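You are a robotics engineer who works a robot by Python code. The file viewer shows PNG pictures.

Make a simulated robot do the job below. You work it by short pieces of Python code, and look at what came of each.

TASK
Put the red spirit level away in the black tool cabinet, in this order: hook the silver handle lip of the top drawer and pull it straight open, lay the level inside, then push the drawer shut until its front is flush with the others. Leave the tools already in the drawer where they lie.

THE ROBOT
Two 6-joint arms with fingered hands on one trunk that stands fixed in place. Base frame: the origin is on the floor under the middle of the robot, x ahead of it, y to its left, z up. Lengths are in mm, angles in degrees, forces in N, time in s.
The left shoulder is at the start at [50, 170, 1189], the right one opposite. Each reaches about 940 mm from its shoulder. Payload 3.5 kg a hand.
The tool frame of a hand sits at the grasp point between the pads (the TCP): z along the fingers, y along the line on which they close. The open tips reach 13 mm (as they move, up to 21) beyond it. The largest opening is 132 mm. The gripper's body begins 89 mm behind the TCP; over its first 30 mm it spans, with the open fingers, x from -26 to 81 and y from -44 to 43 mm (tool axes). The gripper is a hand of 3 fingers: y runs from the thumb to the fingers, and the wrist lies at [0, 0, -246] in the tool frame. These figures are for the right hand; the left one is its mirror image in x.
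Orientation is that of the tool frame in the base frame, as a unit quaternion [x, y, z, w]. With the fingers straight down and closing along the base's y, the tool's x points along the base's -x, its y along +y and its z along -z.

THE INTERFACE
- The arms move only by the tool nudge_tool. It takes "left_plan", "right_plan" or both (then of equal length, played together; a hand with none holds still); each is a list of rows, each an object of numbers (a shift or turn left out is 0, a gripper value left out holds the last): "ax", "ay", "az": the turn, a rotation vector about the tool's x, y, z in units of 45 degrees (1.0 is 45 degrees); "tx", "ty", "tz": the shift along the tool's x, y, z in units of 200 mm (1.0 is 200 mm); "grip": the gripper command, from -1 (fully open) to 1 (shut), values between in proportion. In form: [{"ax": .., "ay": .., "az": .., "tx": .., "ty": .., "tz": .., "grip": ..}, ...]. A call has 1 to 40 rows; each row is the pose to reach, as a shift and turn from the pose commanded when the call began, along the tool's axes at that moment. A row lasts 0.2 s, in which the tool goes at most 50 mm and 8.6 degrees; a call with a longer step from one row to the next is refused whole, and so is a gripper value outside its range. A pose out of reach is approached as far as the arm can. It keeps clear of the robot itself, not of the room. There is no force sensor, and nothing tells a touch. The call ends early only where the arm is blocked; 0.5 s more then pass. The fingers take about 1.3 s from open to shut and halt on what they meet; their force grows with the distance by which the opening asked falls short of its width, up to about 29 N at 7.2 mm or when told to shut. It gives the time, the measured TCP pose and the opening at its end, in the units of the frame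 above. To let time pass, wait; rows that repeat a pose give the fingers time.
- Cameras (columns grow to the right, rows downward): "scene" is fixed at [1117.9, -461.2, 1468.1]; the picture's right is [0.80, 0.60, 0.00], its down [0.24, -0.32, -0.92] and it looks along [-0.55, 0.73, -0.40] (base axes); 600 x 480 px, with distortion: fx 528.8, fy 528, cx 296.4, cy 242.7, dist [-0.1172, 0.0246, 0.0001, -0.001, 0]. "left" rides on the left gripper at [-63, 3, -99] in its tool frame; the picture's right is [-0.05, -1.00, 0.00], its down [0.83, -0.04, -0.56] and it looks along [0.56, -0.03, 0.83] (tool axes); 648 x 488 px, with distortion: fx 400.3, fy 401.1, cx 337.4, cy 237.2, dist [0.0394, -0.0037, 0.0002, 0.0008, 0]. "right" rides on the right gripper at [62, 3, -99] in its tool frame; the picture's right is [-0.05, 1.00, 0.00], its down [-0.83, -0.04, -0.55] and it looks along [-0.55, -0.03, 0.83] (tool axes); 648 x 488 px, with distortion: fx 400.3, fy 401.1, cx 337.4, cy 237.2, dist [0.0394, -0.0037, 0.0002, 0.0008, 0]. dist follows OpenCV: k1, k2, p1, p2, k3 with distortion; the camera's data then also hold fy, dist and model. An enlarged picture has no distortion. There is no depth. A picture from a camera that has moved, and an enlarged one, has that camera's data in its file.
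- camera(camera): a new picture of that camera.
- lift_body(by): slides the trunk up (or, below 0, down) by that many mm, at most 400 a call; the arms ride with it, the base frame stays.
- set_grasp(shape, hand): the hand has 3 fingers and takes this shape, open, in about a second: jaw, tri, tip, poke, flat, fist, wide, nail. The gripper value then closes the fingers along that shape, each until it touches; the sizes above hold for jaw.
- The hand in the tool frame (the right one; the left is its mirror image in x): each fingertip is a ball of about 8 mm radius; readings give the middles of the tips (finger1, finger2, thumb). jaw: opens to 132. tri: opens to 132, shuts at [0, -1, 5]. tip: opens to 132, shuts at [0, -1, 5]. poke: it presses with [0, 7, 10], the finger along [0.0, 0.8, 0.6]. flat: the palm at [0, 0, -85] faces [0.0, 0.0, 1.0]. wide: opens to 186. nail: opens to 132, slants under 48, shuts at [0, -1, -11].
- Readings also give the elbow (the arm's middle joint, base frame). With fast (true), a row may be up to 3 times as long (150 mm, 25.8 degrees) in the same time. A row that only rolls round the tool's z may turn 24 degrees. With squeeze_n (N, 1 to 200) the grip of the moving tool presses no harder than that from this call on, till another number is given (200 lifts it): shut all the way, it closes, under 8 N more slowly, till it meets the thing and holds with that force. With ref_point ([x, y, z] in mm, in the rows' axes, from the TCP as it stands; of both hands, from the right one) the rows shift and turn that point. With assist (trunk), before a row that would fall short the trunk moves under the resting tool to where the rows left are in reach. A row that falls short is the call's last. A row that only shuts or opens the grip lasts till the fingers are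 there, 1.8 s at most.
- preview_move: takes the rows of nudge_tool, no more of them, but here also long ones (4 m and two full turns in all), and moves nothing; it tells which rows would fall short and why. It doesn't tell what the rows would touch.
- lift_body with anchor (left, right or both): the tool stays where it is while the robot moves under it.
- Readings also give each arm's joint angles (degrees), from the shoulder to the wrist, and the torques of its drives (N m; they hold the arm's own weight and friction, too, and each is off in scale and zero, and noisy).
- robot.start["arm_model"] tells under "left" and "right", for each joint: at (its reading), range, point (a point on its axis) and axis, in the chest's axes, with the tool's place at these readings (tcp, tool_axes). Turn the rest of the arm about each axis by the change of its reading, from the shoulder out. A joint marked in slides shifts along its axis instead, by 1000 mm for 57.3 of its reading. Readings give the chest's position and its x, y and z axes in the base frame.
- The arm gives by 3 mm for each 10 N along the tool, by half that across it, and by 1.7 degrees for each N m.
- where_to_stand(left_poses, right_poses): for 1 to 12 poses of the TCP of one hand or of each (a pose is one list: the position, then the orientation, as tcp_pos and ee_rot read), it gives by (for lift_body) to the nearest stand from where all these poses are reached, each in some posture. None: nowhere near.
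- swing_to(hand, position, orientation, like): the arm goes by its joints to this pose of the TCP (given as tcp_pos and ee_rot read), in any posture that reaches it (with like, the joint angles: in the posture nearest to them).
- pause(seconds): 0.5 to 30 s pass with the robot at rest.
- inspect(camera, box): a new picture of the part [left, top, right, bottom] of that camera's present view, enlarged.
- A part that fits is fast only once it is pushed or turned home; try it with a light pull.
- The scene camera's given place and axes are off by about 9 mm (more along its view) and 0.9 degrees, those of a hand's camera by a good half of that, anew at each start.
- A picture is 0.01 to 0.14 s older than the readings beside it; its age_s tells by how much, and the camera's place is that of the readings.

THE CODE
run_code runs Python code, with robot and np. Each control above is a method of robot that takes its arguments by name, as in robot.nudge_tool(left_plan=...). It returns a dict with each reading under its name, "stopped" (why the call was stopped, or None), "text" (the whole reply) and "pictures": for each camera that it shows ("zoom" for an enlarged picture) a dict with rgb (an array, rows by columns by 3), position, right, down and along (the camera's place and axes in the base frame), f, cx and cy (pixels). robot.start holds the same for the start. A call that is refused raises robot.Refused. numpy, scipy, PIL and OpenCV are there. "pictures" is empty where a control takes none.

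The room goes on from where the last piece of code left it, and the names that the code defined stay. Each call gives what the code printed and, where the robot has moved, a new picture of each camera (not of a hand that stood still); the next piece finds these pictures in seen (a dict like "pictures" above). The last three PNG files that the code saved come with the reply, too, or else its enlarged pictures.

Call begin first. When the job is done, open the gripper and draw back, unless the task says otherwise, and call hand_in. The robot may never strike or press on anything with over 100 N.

Request:
begin()

```text
The code runs in /workdir/runs/start0.
clock: 0.0
left_tcp_pos: [443.2, 504.0, 1153.3]
left_ee_rot: [0.001, 1.0, 0.0, -0.001]
left_width: 132.2
left_shape: jaw
left_fingertips: [[-11.8, 74.2, 4.9], [11.3, 73.6, 5.3], [0.1, -75.5, 4.1]]
left_joint angles: [40.4, 112.5, 0.0, 7.8, 0.0, -112.5, 49.6]
left_joint torques: [0.26, 10.96, 0.25, 9.03, -0.04, 0.01, 0.0]
left_elbow: [370.4, 445.5, 1363.9]
right_tcp_pos: [484.3, -11.9, 1154.3]
right_ee_rot: [0.001, 1.0, 0.0, 0.0]
right_width: 132.0
right_shape: jaw
right_fingertips: [[12.2, 74.2, 5.2], [-12.1, 74.7, 4.5], [0.5, -75.6, 3.9]]
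right_joint angles: [-20.0, 114.8, 0.0, 5.0, 0.0, -114.8, -70.0]
right_joint torques: [-0.59, 8.54, 0.79, 14.1, 0.13, 0.01, 0.01]
right_elbow: [396.7, -46.3, 1360.8]
trunk travel left (down, up): [-674.0, 36.0]
chest position: [1.6, 0.4, 1188.3]
chest axes: [[1.0, 0.0, -0.0007], [0.0, 1.0, -0.0006], [0.0007, 0.0006, 1.0]]
at 0 s; pictures: scene, right, left
```

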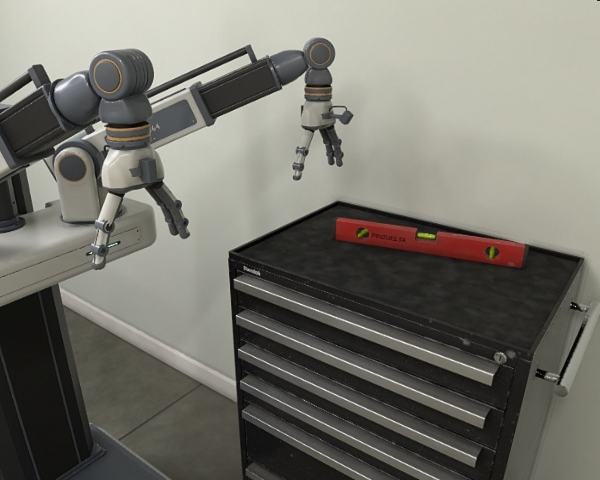

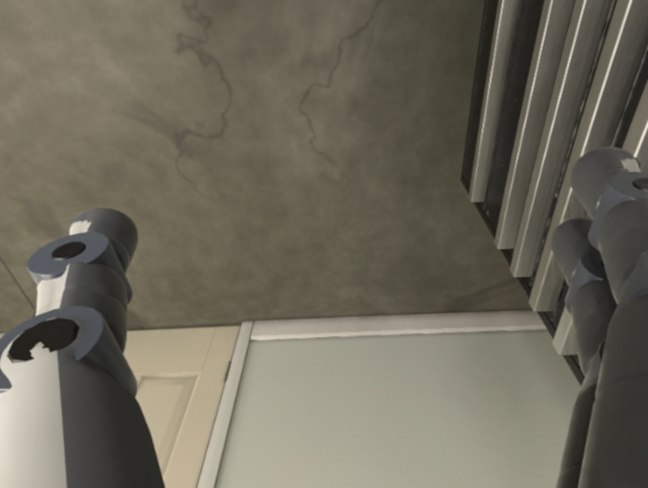

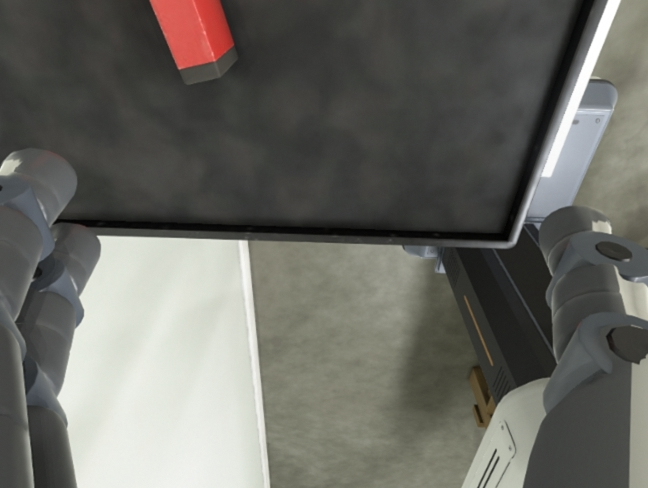

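```python
import json
for k,v in robot.start.items():
    if k!='pictures': print(k, v if k!='text' else '')
for c,p in robot.start['pictures'].items():
    print(c,{k:v for k,v in p.items() if k!='rgb'})
r=robot.inspect(camera='scene',box=[215,180,600,480])
print(r['text'])
```

```text
stopped None
text 
clock 0.0
left_tcp_pos [443.2, 504.0, 1153.3]
left_ee_rot [0.001, 1.0, 0.0, -0.001]
left_width 132.2
left_shape jaw
left_fingertips [[-11.8, 74.2, 4.9], [11.3, 73.6, 5.3], [0.1, -75.5, 4.1]]
left_joint angles [40.4, 112.5, 0.0, 7.8, 0.0, -112.5, 49.6]
left_joint torques [0.26, 10.96, 0.25, 9.03, -0.04, 0.01, 0.0]
left_elbow [370.4, 445.5, 1363.9]
right_tcp_pos [484.3, -11.9, 1154.3]
right_ee_rot [0.001, 1.0, 0.0, 0.0]
right_width 132.0
right_shape jaw
right_fingertips [[12.2, 74.2, 5.2], [-12.1, 74.7, 4.5], [0.5, -75.6, 3.9]]
right_joint angles [-20.0, 114.8, 0.0, 5.0, 0.0, -114.8, -70.0]
right_joint torques [-0.59, 8.54, 0.79, 14.1, 0.13, 0.01, 0.01]
right_elbow [396.7, -46.3, 1360.8]
trunk travel left (down, up) [-674.0, 36.0]
chest position [1.6, 0.4, 1188.3]
chest axes [[1.0, 0.0, -0.0007], [0.0, 1.0, -0.0006], [0.0007, 0.0006, 1.0]]
arm_model {'left': {'at': [40.41, 112.49, 0.0, 7.82, 0.0, -112.48, 49.59], 'range': [[-107.0, 107.0], [38.0, 138.0], [0.0, 0.0], [0.0, 16.0], [-164.0, 164.0], [-115.0, 115.0], [-172.0, 172.0]], 'point': [[49.2, 169.3, -129.1], [49.1, 169.3, 0.9], [260.1, 348.9, 115.9], [370.2, 442.6, 175.9], [370.2, 442.6, 175.9], [440.5, 502.5, 214.3], [440.6, 502.6, 149.3]], 'axis': [[-0.0007, -0.0006, 1.0], [0.6483, -0.7614, 0.0], [0.0, 0.0, 0.0], [0.7032, 0.5988, 0.3834], [-0.7032, -0.5988, -0.3834], [0.6483, -0.7614, 0.0], [-0.0008, -0.0007, 1.0]], 'slides': [False, False, False, True, False, False, False], 'tcp': [440.7, 502.7, -32.1], 'tool_axes':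 [[-1.0, 0.0, -0.0008], [0.0, 1.0, 0.0007], [0.0008, 0.0007, -1.0]]}, 'right': {'at': [-19.97, 114.78, 0.0, 5.04, 0.0, -114.78, -70.03], 'range': [[-107.0, 107.0], [38.0, 138.0], [0.0, 0.0], [0.0, 16.0], [-164.0, 164.0], [-115.0, 115.0], [-172.0, 172.0]], 'point': [[49.2, -170.7, -129.3], [49.1, -170.7, 0.7], [305.1, -77.8, 126.7], [397.1, -44.4, 172.0], [397.1, -44.4, 172.0], [482.4, -13.4, 214.0], [482.5, -13.4, 149.0]], 'axis': [[0.0007, 0.0006, -1.0], [0.3415, -0.9399, -0.0003], [0.0, 0.0, 0.0], [0.8531, 0.3098, 0.4199], [0.8531, 0.3098, 0.4199], [0.3414, -0.9399, -0.0003], [0.0008, 0.0006, -1.0]], 'slides': [False, False, False, True, False, False, False], 'tcp': [482.6, -13.3, -32.4], 'tool_axes': [[-1.0, 0.0001, -0.0008], [0.0001, 1.0, 0.0006], [0.0008, 0.0006, -1.0]]}}
scene {'position': array([1117.9, -461.2, 1468.1]), 'right': array([0.7992, 0.6011, 0.    ]), 'down': array([ 0.24  , -0.3191, -0.9168]), 'along': array([-0.5511,  0.7327, -0.3993]), 'f': 528.8, 'cx': 296.4, 'cy': 242.7, 'fy': 528.0, 'dist': array([-1.172e-01,  2.460e-02,  1.000e-04, -1.000e-03,  0.000e+00]), 'model': 'radial', 'age_s': 0.083}
right {'position': array([ 422.3,   -8.6, 1252.3]), 'right': array([ 0.0516,  0.9986, -0.0013]), 'down': array([ 0.8318, -0.0423,  0.5535]), 'along': array([ 0.5527, -0.0296, -0.8329]), 'f': 400.3, 'cx': 337.4, 'cy': 237.2, 'fy': 401.1, 'dist': array([ 0.0394, -0.0037,  0.0002,  0.0008,  0.    ]), 'model': 'radial', 'age_s': 0.019}
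left {'position': array([ 504.7,  507. , 1252.8]), 'right': array([ 0.0536, -0.9985,  0.0011]), 'down': array([-0.8303, -0.0439,  0.5555]), 'along': array([-0.5547, -0.0307, -0.8315]), 'f': 400.3, 'cx': 337.4, 'cy': 237.2, 'fy': 401.1, 'dist': array([ 0.0394, -0.0037,  0.0002,  0.0008,  0.    ]), 'model': 'radial', 'age_s': 0.035}
1.47 times; it has an f, cx and cy of its own
at 0 s; pictures: 002_zoom.png
```

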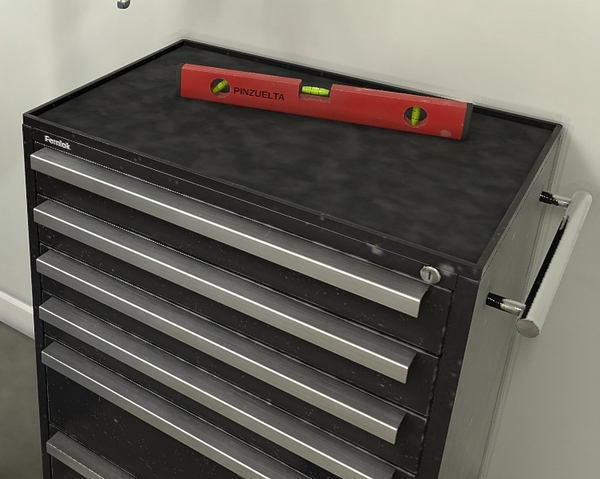

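```python
import cv2
from PIL import Image
from scipy.spatial.transform import Rotation as R
np.set_printoptions(precision=1,suppress=True)
def ray(p,u,v):
    K=np.array([[p['f'],0,p['cx']],[0,p.get('fy',p['f']),p['cy']],[0,0,1.]])
    d=p.get('dist',None)
    if d is None: d=np.zeros(5)
    n=cv2.undistortPoints(np.array([[[u,v]]],float),K,np.array(d,float))[0,0]
    r=n[0]*np.array(p['right'])+n[1]*np.array(p['down'])+np.array(p['along'])
    return np.array(p['position'],float), r/np.linalg.norm(r)
def proj(p,X):
    X=np.atleast_2d(np.array(X,float))-p['position']
    c=np.stack([X@p['right'],X@p['down'],X@p['along']],1)
    K=np.array([[p['f'],0,p['cx']],[0,p.get('fy',p['f']),p['cy']],[0,0,1.]])
    d=p.get('dist',None)
    if d is None: d=np.zeros(5)
    return cv2.projectPoints(c,np.zeros(3),np.zeros(3),K,np.array(d,float))[0][:,0]
def tri(*obs):
    A=np.zeros((3,3));b=np.zeros(3);rs=[]
    for p,u,v in obs:
        o,d=ray(p,u,v);M=np.eye(3)-np.outer(d,d);A+=M;b+=M@o;rs.append((o,M))
    X=np.linalg.solve(A,b)
    return X,[round(float(np.linalg.norm(M@(X-o))),1) for o,M in rs]
def onplane(p,u,v,ax,val):
    o,d=ray(p,u,v);return o+d*(val-o[ax])/d[ax]
P0=robot.start['pictures']
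print(tri((P0['scene'],229,252),(P0['left'],515,245)))
print(tri((P0['scene'],336,239),(P0['left'],220,78)))
for z in (900,920,940,960):
    print(z,[onplane(P0['scene'],u,v,2,z) for u,v in [(229,252),(337,202),(583,258),(531,354),(336,239),(522,268)]])
r=robot.inspect(camera='scene',box=[220,230,340,330])
r=robot.inspect(camera='scene',box=[440,320,560,420])
r=robot.inspect(camera='scene',box=[325,190,545,290])
```

```text
(array([313.2, 340.7, 957.8]), [4.6, 4.6])
(array([439. , 595.7, 933.9]), [9.4, 9.4])
900 [array([230.6, 428. , 900. ]), array([239.1, 928.4, 900. ]), array([992.3, 951.3, 900. ]), array([991.1, 429.6, 900. ]), array([405.2, 666.7, 900. ]), array([874.5, 791.5, 900. ])]
920 [array([261.9, 396.7, 920. ]), array([270.1, 879.5, 920. ]), array([996.7, 901.5, 920. ]), array([995.6, 398.3, 920. ]), array([430.3, 627. , 920. ]), array([883. , 747.4, 920. ])]
940 [array([293.1, 365.4, 940. ]), array([301. , 830.5, 940. ]), array([1001.1,  851.8,  940. ]), array([1000.1,  366.9,  940. ]), array([455.4, 587.3, 940. ]), array([891.6, 703.3, 940. ])]
960 [array([324.3, 334.1, 960. ]), array([332. , 781.6, 960. ]), array([1005.5,  802.1,  960. ]), array([1004.5,  335.6,  960. ]), array([480.5, 547.6, 960. ]), array([900.2, 659.2, 960. ])]
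at 0 s; pictures: 003_zoom.png, 004_zoom.png, 005_zoom.png
```

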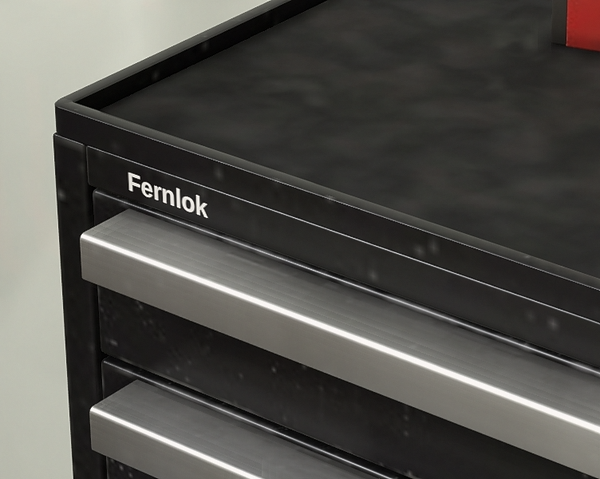

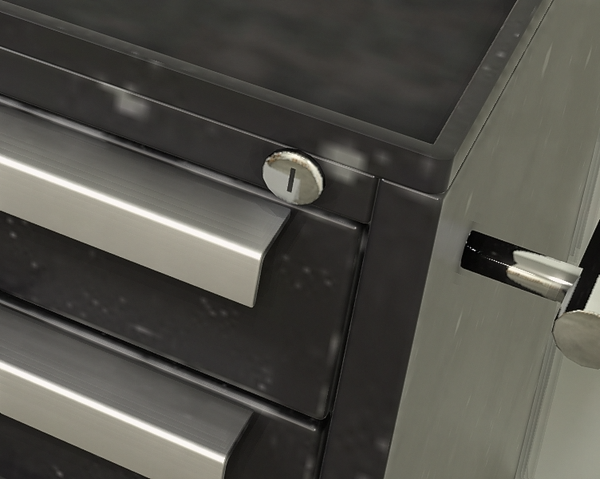

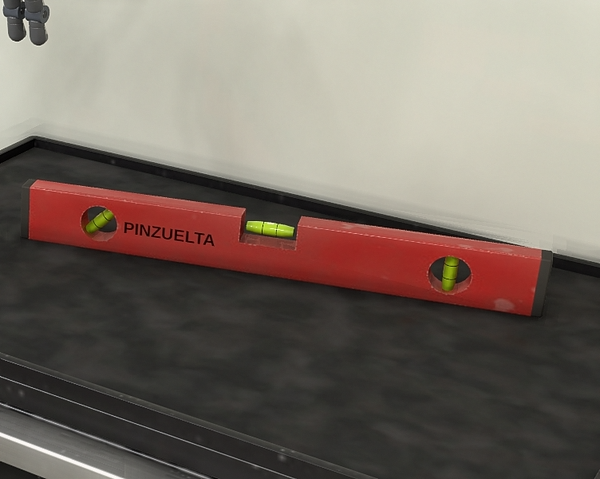

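```python
last=dict(robot.start)
def upd(r):
    global last
    for k,v in r.items():
        if k not in('pictures',): last[k]=v
    return r
def meas(h): return np.array(last[h+'_tcp_pos'],float), R.from_quat(last[h+'_ee_rot'])
cmd={h:meas(h) for h in('left','right')}
def sync(h): cmd[h]=meas(h)
def rowsfor(h,wps,grip=None,step=30,astep=7):
    p0,R0=cmd[h];rows=[];pa,Ra=p0,R0
    for pb,Rb in wps:
        pb=np.array(pb,float) if pb is not None else pa
        Rb=Rb if Rb is not None else Ra
        rv=(Ra.inv()*Rb).as_rotvec()
        n=max(1,int(np.ceil(max(np.linalg.norm(pb-pa)/step,np.degrees(np.linalg.norm(rv))/astep))))
        for i in range(1,n+1):
            p=pa+(pb-pa)*i/n;Q=Ra*R.from_rotvec(rv*i/n)
            rows.append((p,Q))
        pa,Ra=pb,Rb
    return rows
def torow(h,p,Q,grip=None):
    p0,R0=cmd[h]
    t=R0.inv().apply(p-p0)/200;a=np.degrees((R0.inv()*Q).as_rotvec())/45
    d=dict(tx=t[0],ty=t[1],tz=t[2],ax=a[0],ay=a[1],az=a[2])
    d={k:float(v) for k,v in d.items()}
    if grip is not None:d['grip']=float(grip)
    return d
def status(h):
    p,Q=meas(h);pc,Qc=cmd[h]
    print(h,'t',last['clock'],'pos',p,'err',p-pc,'rerr',np.degrees((Q*Qc.inv()).as_rotvec()),'w',last[h+'_width'],'\n  j',last[h+'_joint angles'],'tq',last[h+'_joint torques'],'chest z',last['chest position'][2])
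def path(h,wps,grip=None,step=30,astep=7,quiet=False,**kw):
    rows=rowsfor(h,wps,grip,step,astep)
    while rows:
        ch,rows=rows[:40],rows[40:]
        r=upd(getattr(robot,'nudge_tool')(**{h+'_plan':[torow(h,p,Q,grip) for p,Q in ch]},**kw))
        cmd[h]=ch[-1]
        if r['stopped']:
            print('STOPPED',r['stopped']);print(r['text']);status(h);sync(h);return r
    if not quiet: status(h)
    return r
def move(h,p=None,Q=None,**kw): return path(h,[(p,Q)],**kw)
def prev(h,wps):
    rows=rowsfor(h,wps,None,100,20)
    r=robot.preview_move(**{h+'_plan':[torow(h,p,Q) for p,Q in rows]});print(r['text']);return r
def frame(z,y):
    z=np.array(z,float);z/=np.linalg.norm(z);y=np.array(y,float);y-=z*(y@z);y/=np.linalg.norm(y)
    return R.from_matrix(np.stack([np.cross(y,z),y,z],1))
def save(p,name): Image.fromarray(np.asarray(p['rgb']).astype(np.uint8)).save(name)
ims=[]
for s in ('poke','flat','fist','nail'):
    r=upd(robot.set_grasp(shape=s,hand='right'))
    print(s,r['right_fingertips'],r['right_width'])
    z=robot.inspect(camera='scene',box=[60,120,220,290])['pictures']['zoom']
    ims.append(np.asarray(z['rgb']))
Image.fromarray(np.hstack(ims).astype(np.uint8)).save('shapes.png')
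print(r['text'])
```

```text
poke [[11.5, 14.1, -18.8], [-11.7, 14.3, -19.3], [0.2, 27.0, -12.6]] 0.2
flat [[12.1, 13.5, 13.8], [-11.8, 12.8, 14.2], [0.5, 20.0, 2.4]] 0.2
fist [[11.5, -33.9, -76.5], [-12.1, -34.6, -77.1], [-0.1, 9.5, -4.3]] 0.2
nail [[12.4, -44.8, -30.2], [-11.4, -45.1, -30.4], [0.0, -29.6, 13.0]] 58.0
clock: 4.3
left_tcp_pos: [443.2, 504.2, 1152.9]
left_ee_rot: [0.001, 1.0, -0.001, -0.002]
left_width: 132.2
left_shape: jaw
left_fingertips: [[-11.8, 74.2, 4.9], [11.3, 73.6, 5.3], [0.1, -75.5, 4.1]]
left_joint angles: [40.4, 112.4, 0.0, 7.8, 0.0, -112.5, 49.6]
left_joint torques: [0.64, 11.11, 0.33, 9.82, -0.05, 0.03, 0.01]
left_elbow: [373.9, 444.5, 1364.8]
right_tcp_pos: [484.4, -11.8, 1154.1]
right_ee_rot: [0.001, 1.0, -0.001, -0.001]
right_width: 58.0
right_shape: nail
right_fingertips: [[12.4, -44.8, -30.2], [-11.4, -45.1, -30.4], [0.0, -29.6, 13.0]]
right_joint angles: [-20.0, 114.8, 0.0, 5.1, 0.0, -114.8, -70.0]
right_joint torques: [-0.53, 8.5, 0.92, 14.63, 0.15, -0.01, 0.02]
right_elbow: [397.7, -44.0, 1361.7]
trunk travel left (down, up): [-674.0, 36.0]
chest position: [1.6, 0.4, 1188.3]
chest axes: [[1.0, 0.0, -0.0007], [0.0, 1.0, -0.0006], [0.0007, 0.0006, 1.0]]
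at 4 s; pictures: scene, right
```

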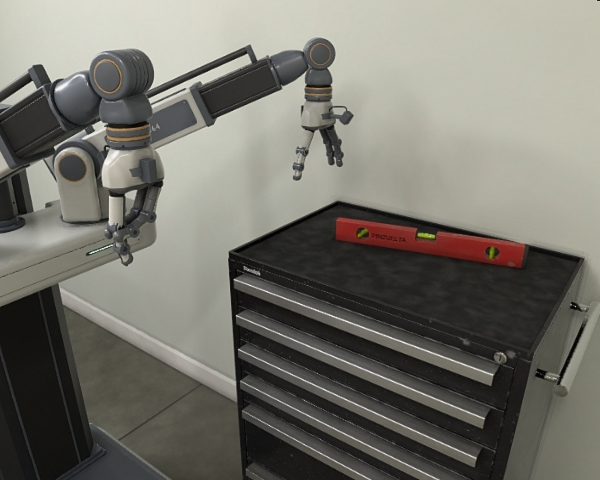

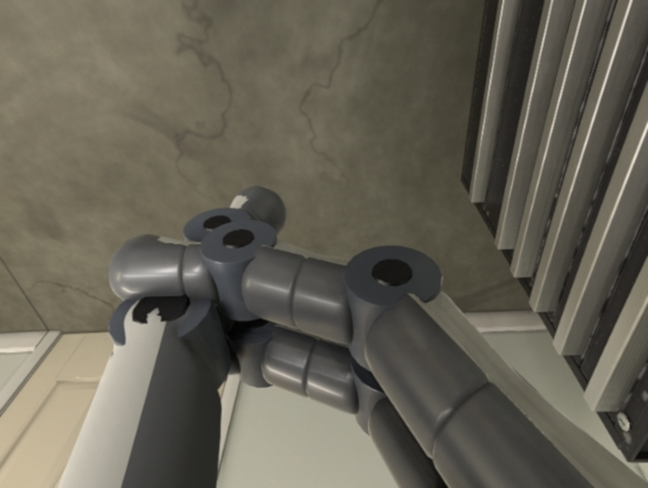

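```python
r=upd(robot.pause(seconds=1.5))
print(r['right_fingertips'],r['right_width'])
Image.fromarray(np.hstack(ims).astype(np.uint8)).save('shapes2.png')
```

```text
[[11.8, -43.6, -26.9], [-11.8, -44.1, -27.9], [-0.6, -27.6, 14.8]] 58.0
at 8 s; pictures: scene
```

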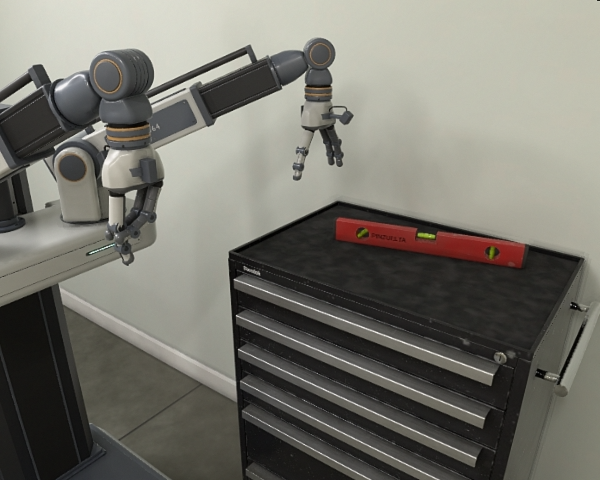

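```python
for s in ('fist','flat','jaw'):
    r=upd(robot.set_grasp(shape=s,hand='right'))
    print(s,r['right_fingertips'],r['right_width'])
    r=upd(robot.pause(seconds=1))
    print(s,r['right_fingertips'],r['right_width'])
import os;print(os.listdir('.'))
```

```text
fist [[12.3, -34.9, -74.1], [-12.6, -35.6, -75.2], [0.0, 8.1, -4.3]] 0.0
fist [[12.2, -35.1, -75.2], [-12.3, -35.2, -76.4], [0.2, 8.4, -5.6]] 0.0
flat [[11.0, -31.1, -5.8], [-11.9, -30.4, -4.0], [0.5, 19.7, 3.2]] 126.1
flat [[12.0, -25.8, -0.9], [-11.8, -27.8, -3.3], [0.4, 21.0, 2.4]] 126.1
jaw [[12.4, -17.5, 0.7], [-12.1, -18.5, -1.4], [0.6, 23.7, -2.4]] 0.0
jaw [[11.7, -17.8, -0.2], [-12.3, -18.0, -1.2], [0.6, 23.7, -2.4]] 0.0
['now.json', '.link', '.new', '.mark', '.shown', 'shapes2.png', 'printed.txt', 'pics', 'shapes.png']
at 16 s; pictures: scene, right
```

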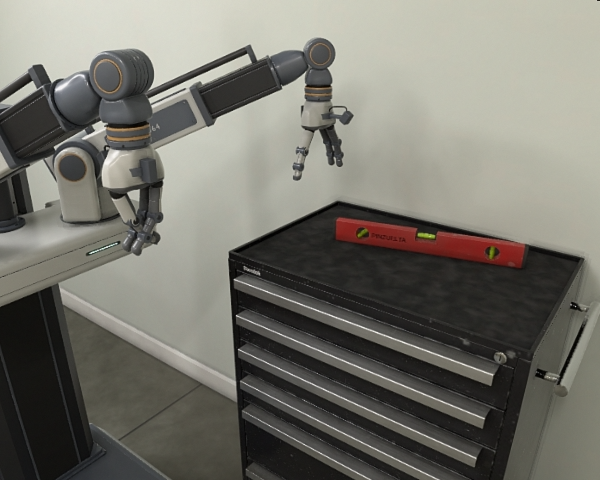

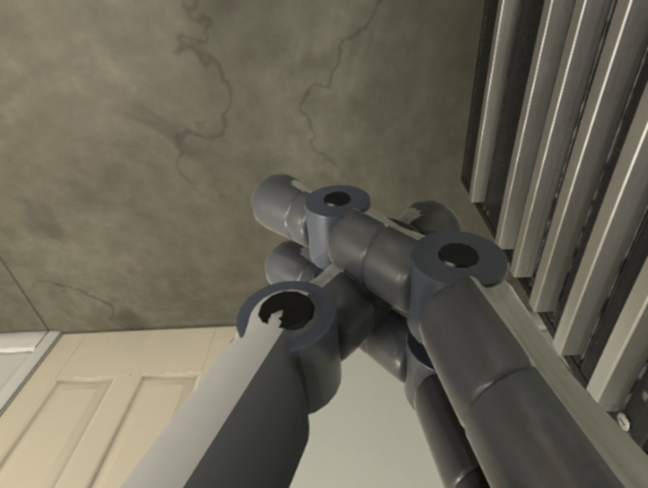

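View /workdir/runs/start0/shapes.png

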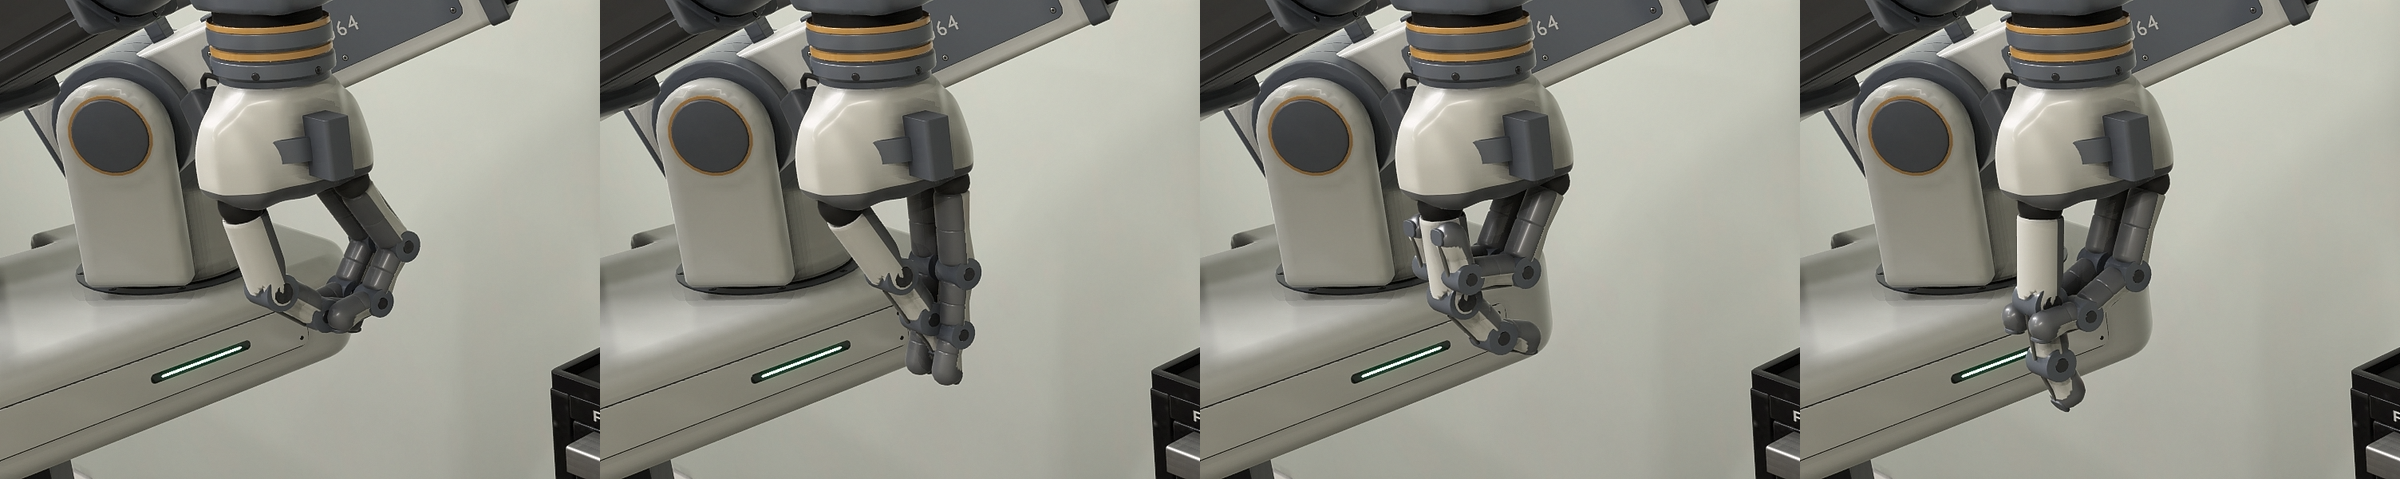

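```python
def tips(h='right'): print(last['clock'],last[h+'_shape'],last[h+'_fingertips'],last[h+'_width'])
r=upd(robot.nudge_tool(right_plan=[{'grip':-1}]*5));tips()
r=upd(robot.set_grasp(shape='wide',hand='right'));tips()
r=upd(robot.pause(seconds=2));tips()
```

```text
20.8 jaw [[11.8, -18.0, 0.0], [-12.3, -18.0, -1.2], [0.4, 25.0, -2.3]] 0.0
21.7 wide [[12.0, 14.0, 13.3], [-11.6, -11.5, 3.7], [-0.3, 26.6, -7.4]] 0.0
23.7 wide [[11.8, 100.4, -11.2], [-12.2, 99.7, -10.8], [-0.1, -101.8, -15.8]] 183.9
at 24 s; pictures: scene, right
```

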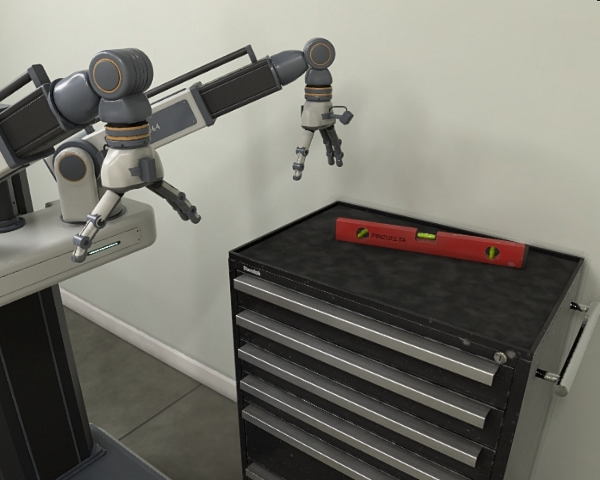

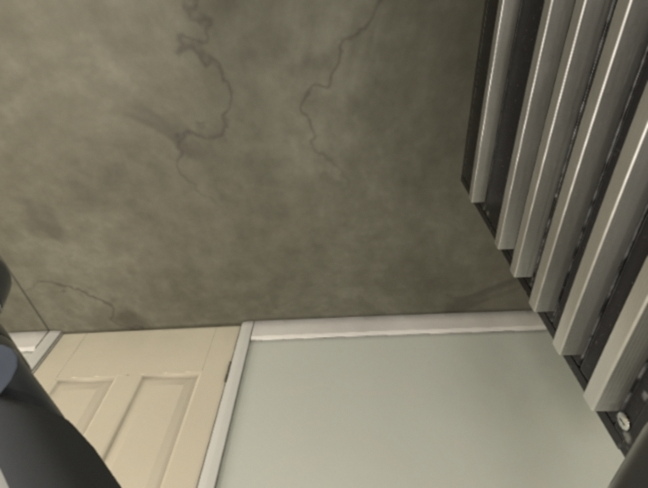

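```python
ims=[];ims2=[]
for s,gs in (('jaw',(-1,0.5)),('nail',(-1,0,0.3,0.6,0.9))):
    r=upd(robot.set_grasp(shape=s,hand='right'))
    for g in gs:
        r=upd(robot.nudge_tool(right_plan=[{'grip':g}]*3));print(g,end=' ');tips()
        z=robot.inspect(camera='scene',box=[70,150,210,290])['pictures']['zoom']
        ims.append(np.asarray(z['rgb']))
        ims2.append(np.asarray(robot.camera(camera='right')['pictures']['right']['rgb']))
r=upd(robot.nudge_tool(right_plan=[{'grip':-1}]*3))
Image.fromarray(np.vstack([np.hstack(ims[:4]),np.hstack(ims[3:])]).astype(np.uint8)).save('s3.png')
Image.fromarray(np.vstack([np.hstack(ims2[1:4]),np.hstack(ims2[4:])]).astype(np.uint8)).save('s4.png')
```

```text
-1 25.3 jaw [[11.5, 74.8, 4.8], [-12.3, 74.0, 5.6], [-0.2, -75.6, 3.7]] 131.6
0.5 28.0 jaw [[12.8, 24.2, 4.8], [-11.8, 23.7, 5.1], [0.5, -25.4, 3.6]] 31.4
-1 29.7 nail [[11.7, 74.6, 5.0], [-11.6, 73.3, 5.1], [0.1, -74.9, 3.9]] 132.0
0 31.7 nail [[12.4, 39.6, 0.7], [-11.9, 39.3, 1.0], [-0.7, -40.8, -0.1]] 65.8
0.3 33.4 nail [[12.3, 31.9, -10.9], [-12.1, 31.4, -11.5], [-0.1, -32.4, -11.7]] 47.5
0.6 35.0 nail [[12.5, 20.3, -10.6], [-11.9, 20.4, -10.8], [0.3, -21.0, -11.8]] 25.8
0.9 36.7 nail [[12.1, 10.5, -10.8], [-11.8, 10.8, -11.5], [0.0, -11.7, -11.6]] 5.6
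at 39 s; pictures: scene, right, s4.png
```

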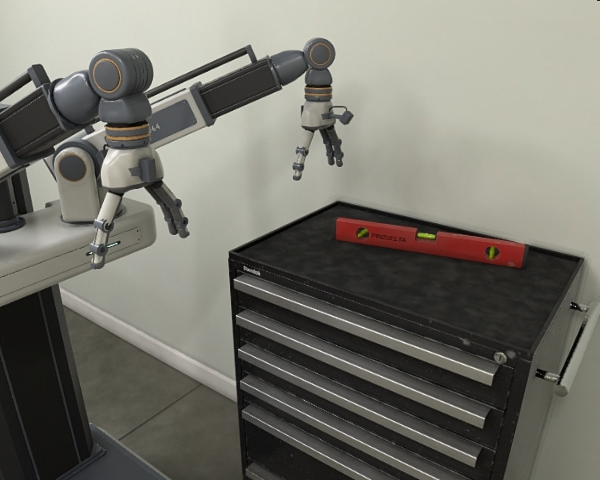

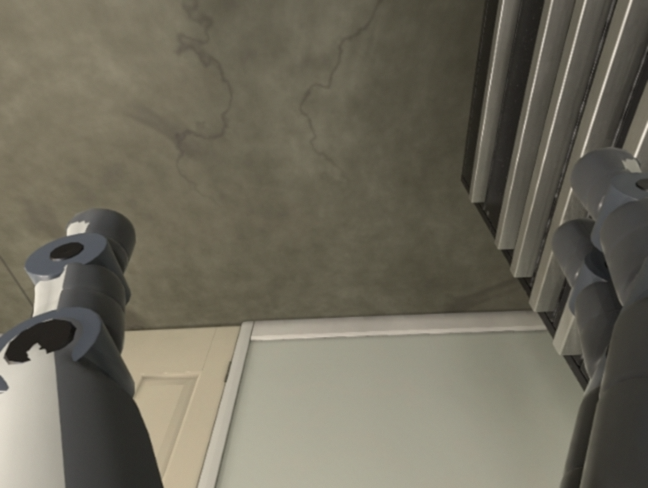

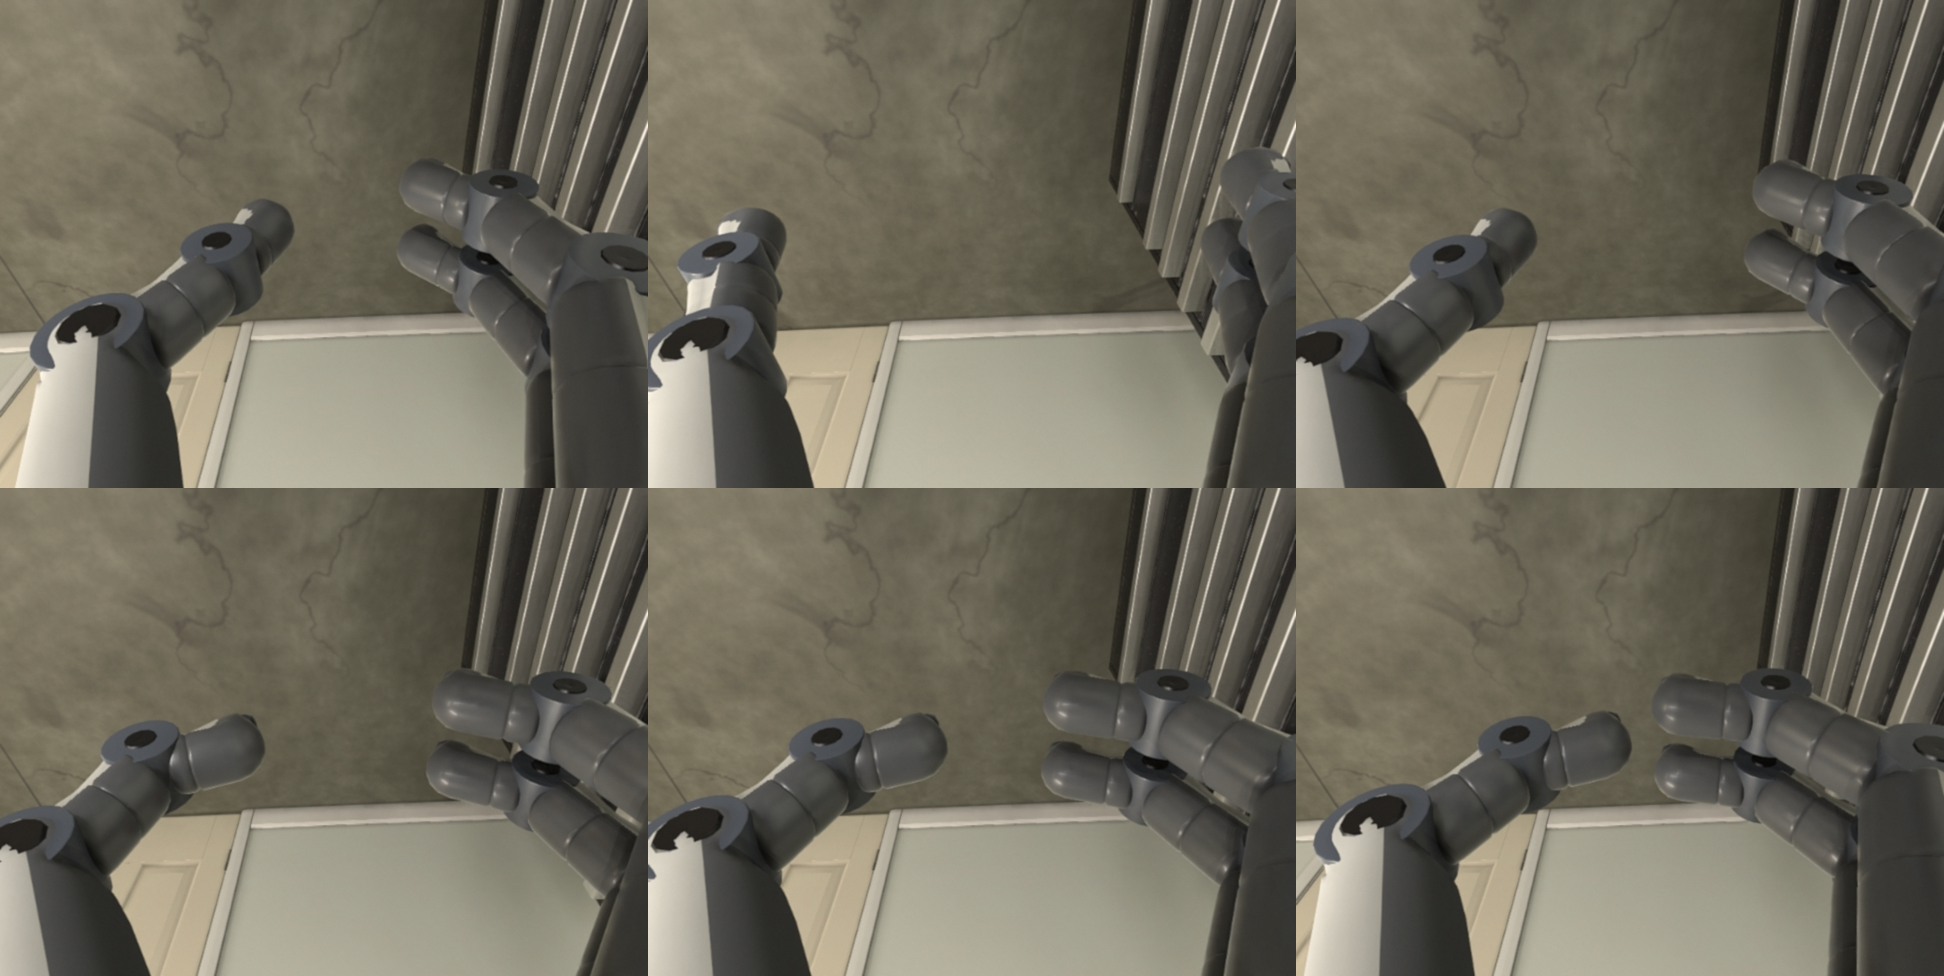

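```python
def ik(h,p,Q,cz=None):
    cz=last['chest position'][2] if cz is None else cz
    s=np.array([51,170 if h=='left' else -170,cz+1]);z=Q.apply([0,0,1])
    d=np.array(p)-246.4*z-s;r=np.linalg.norm(d)
    return dict(r=round(r),yaw=round(np.degrees(np.arctan2(d[1],d[0]))),el=round(np.degrees(np.arcsin(d[2]/r))),bend=round(np.degrees(np.arccos(d@z/r))))
Qh=frame([0,1,0],[0,0,-1])
print(ik('right',[450,150,900],Qh))
prev('right',[([450,150,900],Qh)])
Qh2=frame([0,1,0],[0,0,1])
prev('right',[([450,150,900],Qh2)])
pr=seen['right']
for nm,u,v,x in (('fDIP',570,199,21),('tDIP',140,251,9),('tPIP',15,345,10),('ftip',465,215,12),('ttip',232,258,0)):
    pp=dict(pr,position=np.array([62,3,-99.]),right=np.array([-0.0516,0.9986,0.001]),down=np.array([-0.832,-0.042,-0.553]),along=np.array([-0.553,-0.03,0.833]))
    print(nm,onplane(pp,u,v,0,x))
for nm,u,v,x in (('.9fDIP',1775-1296,682-488,21),('.9fPIP',1932-1296,748-488,21),('tDIP',1514-1296,736-488,9),('tPIP',1372-1296,812-488,10)):
    print(nm,onplane(pp,u,v,0,x))
```

```text
{'r': 498, 'yaw': 10, 'el': -35, 'bend': 82}
right hand would fall short: row 1, 2, 3, 4, 5, 6, 7, 8, 9 (row 1: joint 5 at its end (1 is at the shoulder); short by 30.0 mm and 18.0 degrees; another posture of the arm reaches the last pose; with assist the robot looks for a place from which the rows are in reach)
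right fingertips at the last pose, as now bent (base frame): [[461.0, 154.0, 827.0], [437.0, 154.0, 827.0], [449.0, 153.0, 976.0]]
right hand would fall short: row 3 (row 3: joint 3 at its end (1 is at the shoulder); short by 31.0 mm and 9.0 degrees; another posture of the arm reaches the last pose; with assist the robot looks for a place from which the rows are in reach)
right fingertips at the last pose, as now bent (base frame): [[437.0, 154.0, 975.0], [461.0, 154.0, 975.0], [449.0, 153.0, 826.0]]
fDIP [ 21.   47.4 -27. ]
tDIP [  9.  -46.6 -21.5]
tPIP [ 10.  -55.8 -50.1]
ftip [ 12.   30.6 -16.5]
ttip [ -0.  -28.4 -13.4]
.9fDIP [ 21.   30.7 -23.1]
.9fPIP [ 21.   47.8 -47.3]
tDIP [  9.  -28.1 -21.6]
tPIP [ 10.  -47.8 -45.7]
at 39 s; pictures: scene
```

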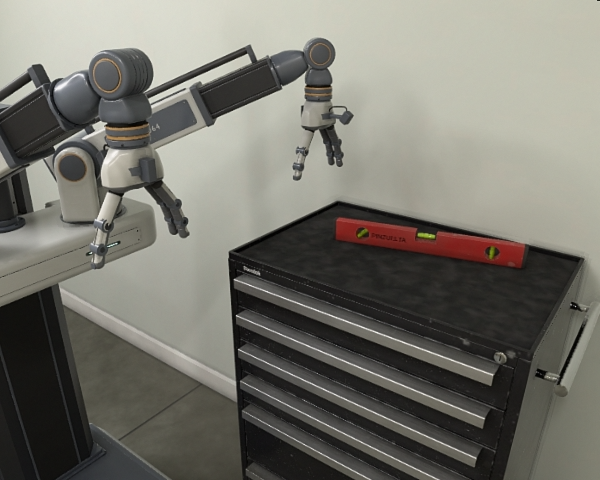

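```python
AM=robot.start['arm_model']
def fk(h,q,cz=None):
    m=AM[h];T=np.eye(4)
    for i in range(7):
        a=np.array(m['axis'][i],float);d=q[i]-m['at'][i]
        if np.linalg.norm(a)<.5: continue
        a/=np.linalg.norm(a);E=np.eye(4)
        if m['slides'][i]: E[:3,3]=a*d*1000/57.3
        else:
            Rm=R.from_rotvec(a*np.radians(d)).as_matrix();pt=np.array(m['point'][i]);E[:3,:3]=Rm;E[:3,3]=pt-Rm@pt
        T=T@E
    c=np.array(last['chest position'],float)
    if cz is not None:c[2]=cz
    return T[:3,:3]@m['tcp']+T[:3,3]+c, R.from_matrix(T[:3,:3]@np.array(m['tool_axes']).T)
from scipy.optimize import least_squares
IDX=[0,1,3,4,5,6]
def IK(h,p,Q,q0=None,cz=None):
    q0=np.array(last[h+'_joint angles'] if q0 is None else q0,float)
    def f(x):
        q=q0.copy();q[IDX]=x;pp,QQ=fk(h,q,cz)
        return np.r_[pp-p,200*(QQ*Q.inv()).as_rotvec()]
    s=least_squares(f,q0[IDX]);q=q0.copy();q[IDX]=s.x
    return q
def lim(h,q):
    rg=np.array(AM[h]['range']);return [i for i in IDX if q[i]<rg[i,0] or q[i]>rg[i,1]]
def check(h,wps,cz=None,q0=None,every=3):
    q=q0
    rows=rowsfor(h,wps,None,40,8)
    for i,(p,Q) in enumerate(rows):
        q=IK(h,p,Q,q,cz)
        if lim(h,q) or i%every==0 or i==len(rows)-1: print(i,p,q,lim(h,q))
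    return q
print(fk('right',last['right_joint angles'])[0])
check('right',[([520,0,1050],frame([0.3,0.3,-1],[0,1,0])),([480,150,900],Qh)])
print()
check('right',[([520,0,1050],frame([0.3,0.3,-1],[0,1,0])),([480,150,900],Qh2)])
```

```text
[ 483.1  -13.  1156.6]
0 [ 496.2   -7.9 1119.5] [ -18.3  111.4    0.     3.3    3.4 -104.5  -71.3] []
3 [ 518.1    7.1 1042.9] [-15.5 100.4   0.   -1.1  11.1 -75.6 -83. ] [3]
4 [ 516.2   14.3 1035.7] [-16.6  98.4   0.   -2.2  11.1 -68.6 -88.8] [3]
5 [ 514.3   21.4 1028.6] [-17.4  95.9   0.   -3.3  11.8 -61.3 -95.2] [3]
6 [ 512.4   28.6 1021.4] [ -18.1   92.9    0.    -4.3   13.4  -53.6 -102.5] [3]
7 [ 510.5   35.7 1014.3] [ -18.4   89.3    0.    -5.1   16.6  -45.7 -111.3] [3]
8 [ 508.6   42.9 1007.1] [ -18.5   85.3    0.    -5.7   22.2  -37.9 -122.7] [3]
9 [ 506.7   50.  1000. ] [ -18.2   80.9    0.    -6.1   31.8  -31.  -138.2] [3]
10 [504.8  57.1 992.9] [ -17.7   76.4    0.    -6.2   47.   -25.9 -159.5] [3]
11 [502.9  64.3 985.7] [ -16.9   72.1    0.    -6.1   67.   -24.3 -185.8] [3, 6]
12 [501.   71.4 978.6] [ -15.9   68.     0.    -5.7   85.6  -26.4 -211.1] [3, 6]
13 [499.   78.6 971.4] [ -14.8   64.4    0.    -5.1   98.2  -31.2 -230.5] [3, 6]
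14 [497.1  85.7 964.3] [ -13.6   61.4    0.    -4.3  105.2  -37.2 -244.6] [3, 6]
15 [495.2  92.9 957.1] [ -12.5   59.     0.    -3.3  108.5  -43.6 -255.2] [3, 6]
16 [493.3 100.  950. ] [ -11.4   57.2    0.    -2.3  109.5  -49.8 -263.6] [3, 6]
17 [491.4 107.1 942.9] [ -10.5   55.9    0.    -1.1  109.1  -55.7 -270.8] [3, 6]
18 [489.5 114.3 935.7] [  -9.8   55.2    0.     0.   107.9  -61.2 -277.1] [6]
19 [487.6 121.4 928.6] [  -9.4   54.8    0.     1.3  106.   -66.2 -282.9] [6]
20 [485.7 128.6 921.4] [  -9.1   54.8    0.     2.5  103.8  -70.8 -288.4] [6]
21 [483.8 135.7 914.3] [  -9.1   55.1    0.     3.6  101.2  -74.9 -293.7] [6]
22 [481.9 142.9 907.1] [  -9.4   55.7    0.     4.8   98.4  -78.6 -298.8] [6]
23 [480. 150. 900.] [  -9.8   56.4    0.     5.9   95.4  -81.9 -304. ] [6]

0 [ 496.2   -7.9 1119.5] [ -18.3  111.4    0.     3.3    3.4 -104.5  -71.3] []
3 [ 516.   15. 1035.] [-12.2  98.7   0.   -0.1  20.  -79.2 -80.3] [3]
4 [ 512.   30. 1020.] [-10.3  94.9   0.   -0.2  28.5 -76.5 -83.8] [3]
5 [ 508.   45. 1005.] [ -8.7  90.5   0.   -0.2  37.2 -74.3 -88.2] [3]
6 [504.  60. 990.] [ -7.5  85.8   0.   -0.   46.  -72.7 -93.2] [3]
9 [492. 105. 945.] [  -6.4   70.3    0.     1.9   72.2  -73.4 -110.1] []
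12 [480. 150. 900.] [  -9.8   56.4    0.     5.9   95.4  -81.9 -123.9] []
at 39 s; pictures: none, as the robot has not moved
```

```python
wps=[([540,-10,1090],frame([0.1,0.15,-1],[0,1,0])),([540,90,900],Qh2)]
q=check('right',wps)
path('right',wps)
Qm=Qh2*R.from_rotvec([0,0,-np.pi/2])
print(IK('right',np.array([540,90,900]),Qm))
Qm=Qh2*R.from_rotvec([0,0,np.pi/2])
print(IK('right',np.array([540,90,900]),Qm))
```

```text
0 [ 502.9  -11.3 1132.9] [ -18.3  112.     0.     4.9    2.2 -109.4  -71. ] []
3 [ 540.    -0.9 1072.7] [-12.3 104.    0.    4.2  14.4 -95.2 -75.6] []
6 [ 540.    26.4 1020.9] [ -5.4  93.    0.    3.3  37.6 -85.6 -85.4] []
9 [540.   53.6 969.1] [  -1.2   78.4    0.     4.1   61.4  -81.5 -100.8] []
12 [540.   80.9 917.3] [  -0.8   63.8    0.     7.1   83.8  -85.7 -116.3] []
13 [540.  90. 900.] [  -1.6   59.4    0.     8.5   90.8  -88.6 -120.6] []
right t 42.0 pos [539.8  88.7 901. ] err [-0.2 -1.3  1. ] rerr [ 0.  -0.2 -0.2] w 130.6 
  j [-1.4, 59.6, 0.0, 8.4, 90.8, -88.7, -120.7] tq [-0.54, 9.52, 1.0, -17.11, 0.69, -0.27, 0.05] chest z 1188.3
[  -1.6   59.4    0.     8.5   90.8  -88.6 -210.6]
[ -1.6  59.4   0.    8.5  90.8 -88.6 -30.6]
at 42 s; pictures: scene, right
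```

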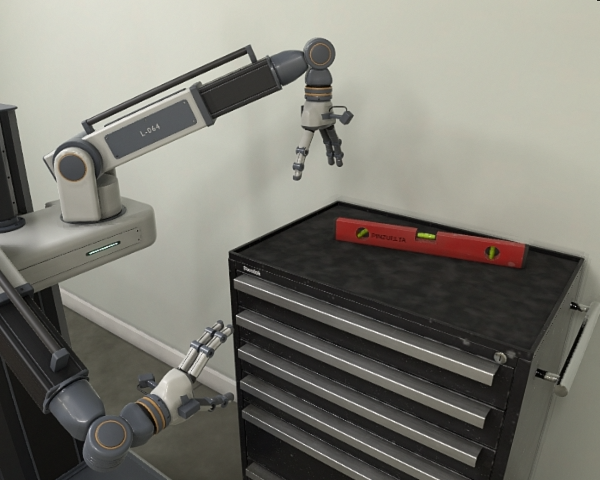

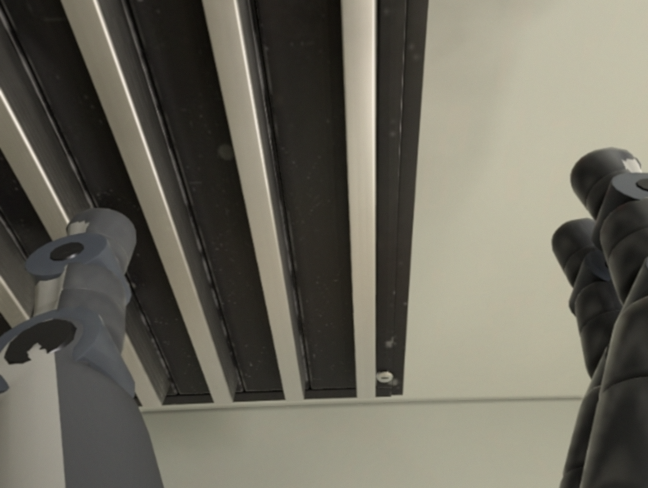

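```python
V={'a':seen['right']}
path('right',[(None,Qm),(None,Qh)])
def shot(h,name):
    V[name]=robot.camera(camera=h)['pictures'][h];save(V[name],name+'.png');return V[name]
move('right',[480,140,900]);shot('right','b')
move('right',[450,200,870],Qh*R.from_rotvec([0,0,0]));shot('right','c')
```

```text
right t 47.6 pos [539.7  88.5 900.6] err [-0.3 -1.5  0.6] rerr [ 0.  -0.   0.2] w 130.6 
  j [-1.4, 59.6, 0.0, 8.4, 90.6, -89.0, 59.6] tq [-0.25, 9.16, 0.85, -17.46, 0.87, -0.43, -0.03] chest z 1188.3
right t 48.5 pos [478.5 137.1 903.5] err [-1.5 -2.9  3.5] rerr [0.  0.1 0.1] w 130.6 
  j [-8.1, 56.7, 0.0, 5.6, 94.4, -83.4, 56.5] tq [-1.16, 8.69, 0.66, -18.87, 0.76, -0.37, 0.01] chest z 1188.3
right t 49.6 pos [446.9 197.7 871.3] err [-3.1 -2.3  1.3] rerr [0.  0.1 0.1] w 130.6 
  j [-17.0, 52.8, 0.0, 5.9, 100.4, -76.7, 51.6] tq [0.03, 8.45, 0.67, -20.94, 0.66, -0.45, 0.07] chest z 1188.3
at 50 s; pictures: scene, right, b.png, c.png
```

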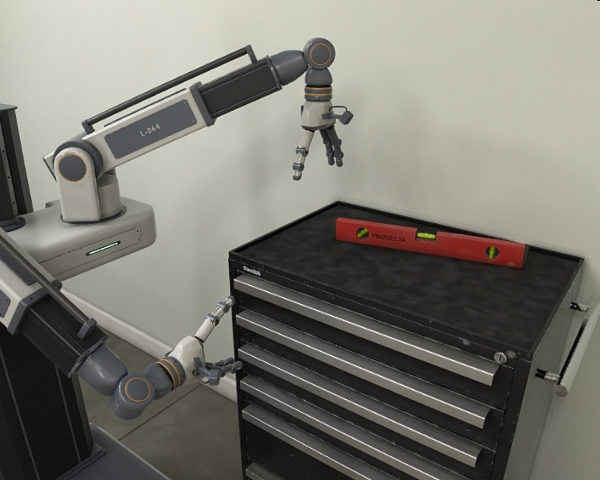

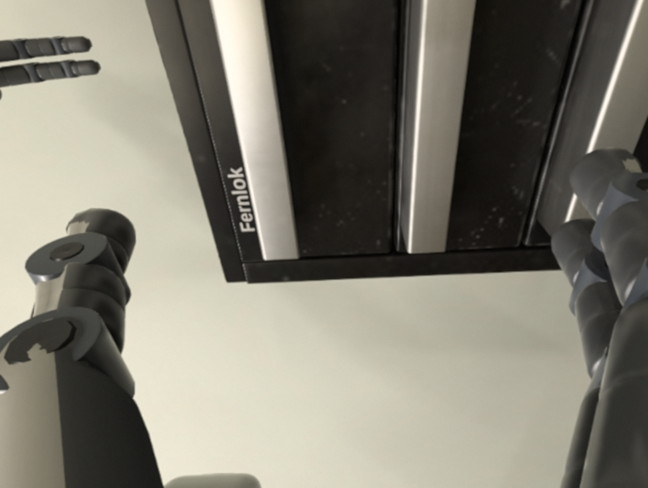

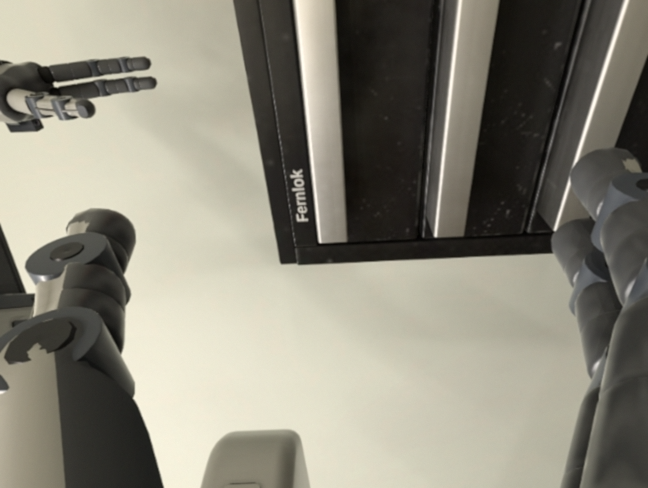

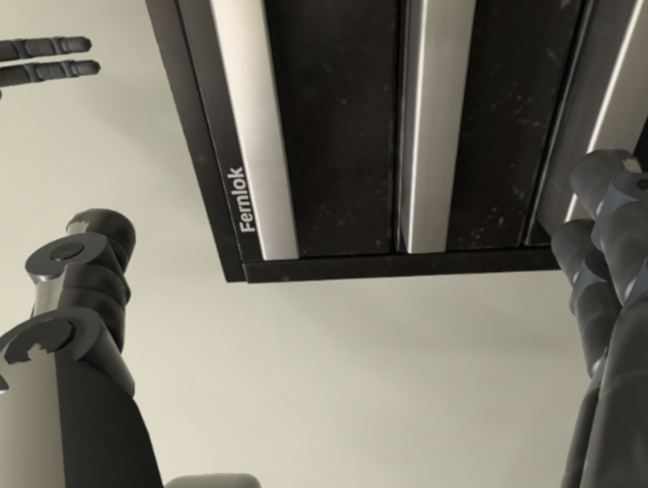

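```python
move('right',[430,200,990]);robot.pause(seconds=0.5);shot('right','d')
move('right',[420,190,810]);robot.pause(seconds=0.5);shot('right','e')
def crop(name,box,s=4,out=None):
    p=V[name] if isinstance(name,str) else name
    im=Image.fromarray(np.asarray(p['rgb']).astype(np.uint8)).crop(box).resize(((box[2]-box[0])*s,(box[3]-box[1])*s),Image.BICUBIC)
    if out: im.save(out)
    return im
```

```text
right t 51.1 pos [428.8 198.8 992.5] err [-1.2 -1.2  2.5] rerr [-0.2  0.1  0.1] w 130.6 
  j [-17.7, 64.0, 0.0, 1.3, 97.8, -74.3, 63.0] tq [-0.16, 7.15, 0.86, -15.86, 0.88, -0.37, -0.03] chest z 1188.3
right t 53.6 pos [420.2 190.5 811.1] err [0.2 0.5 1.1] rerr [0.  0.1 0.1] w 130.6 
  j [-17.0, 45.6, 0.0, 6.9, 102.0, -78.1, 44.4] tq [-0.59, 7.74, 0.67, -24.41, 0.58, -0.44, 0.08] chest z 1188.3
at 54 s; pictures: scene, right, d.png, e.png
```

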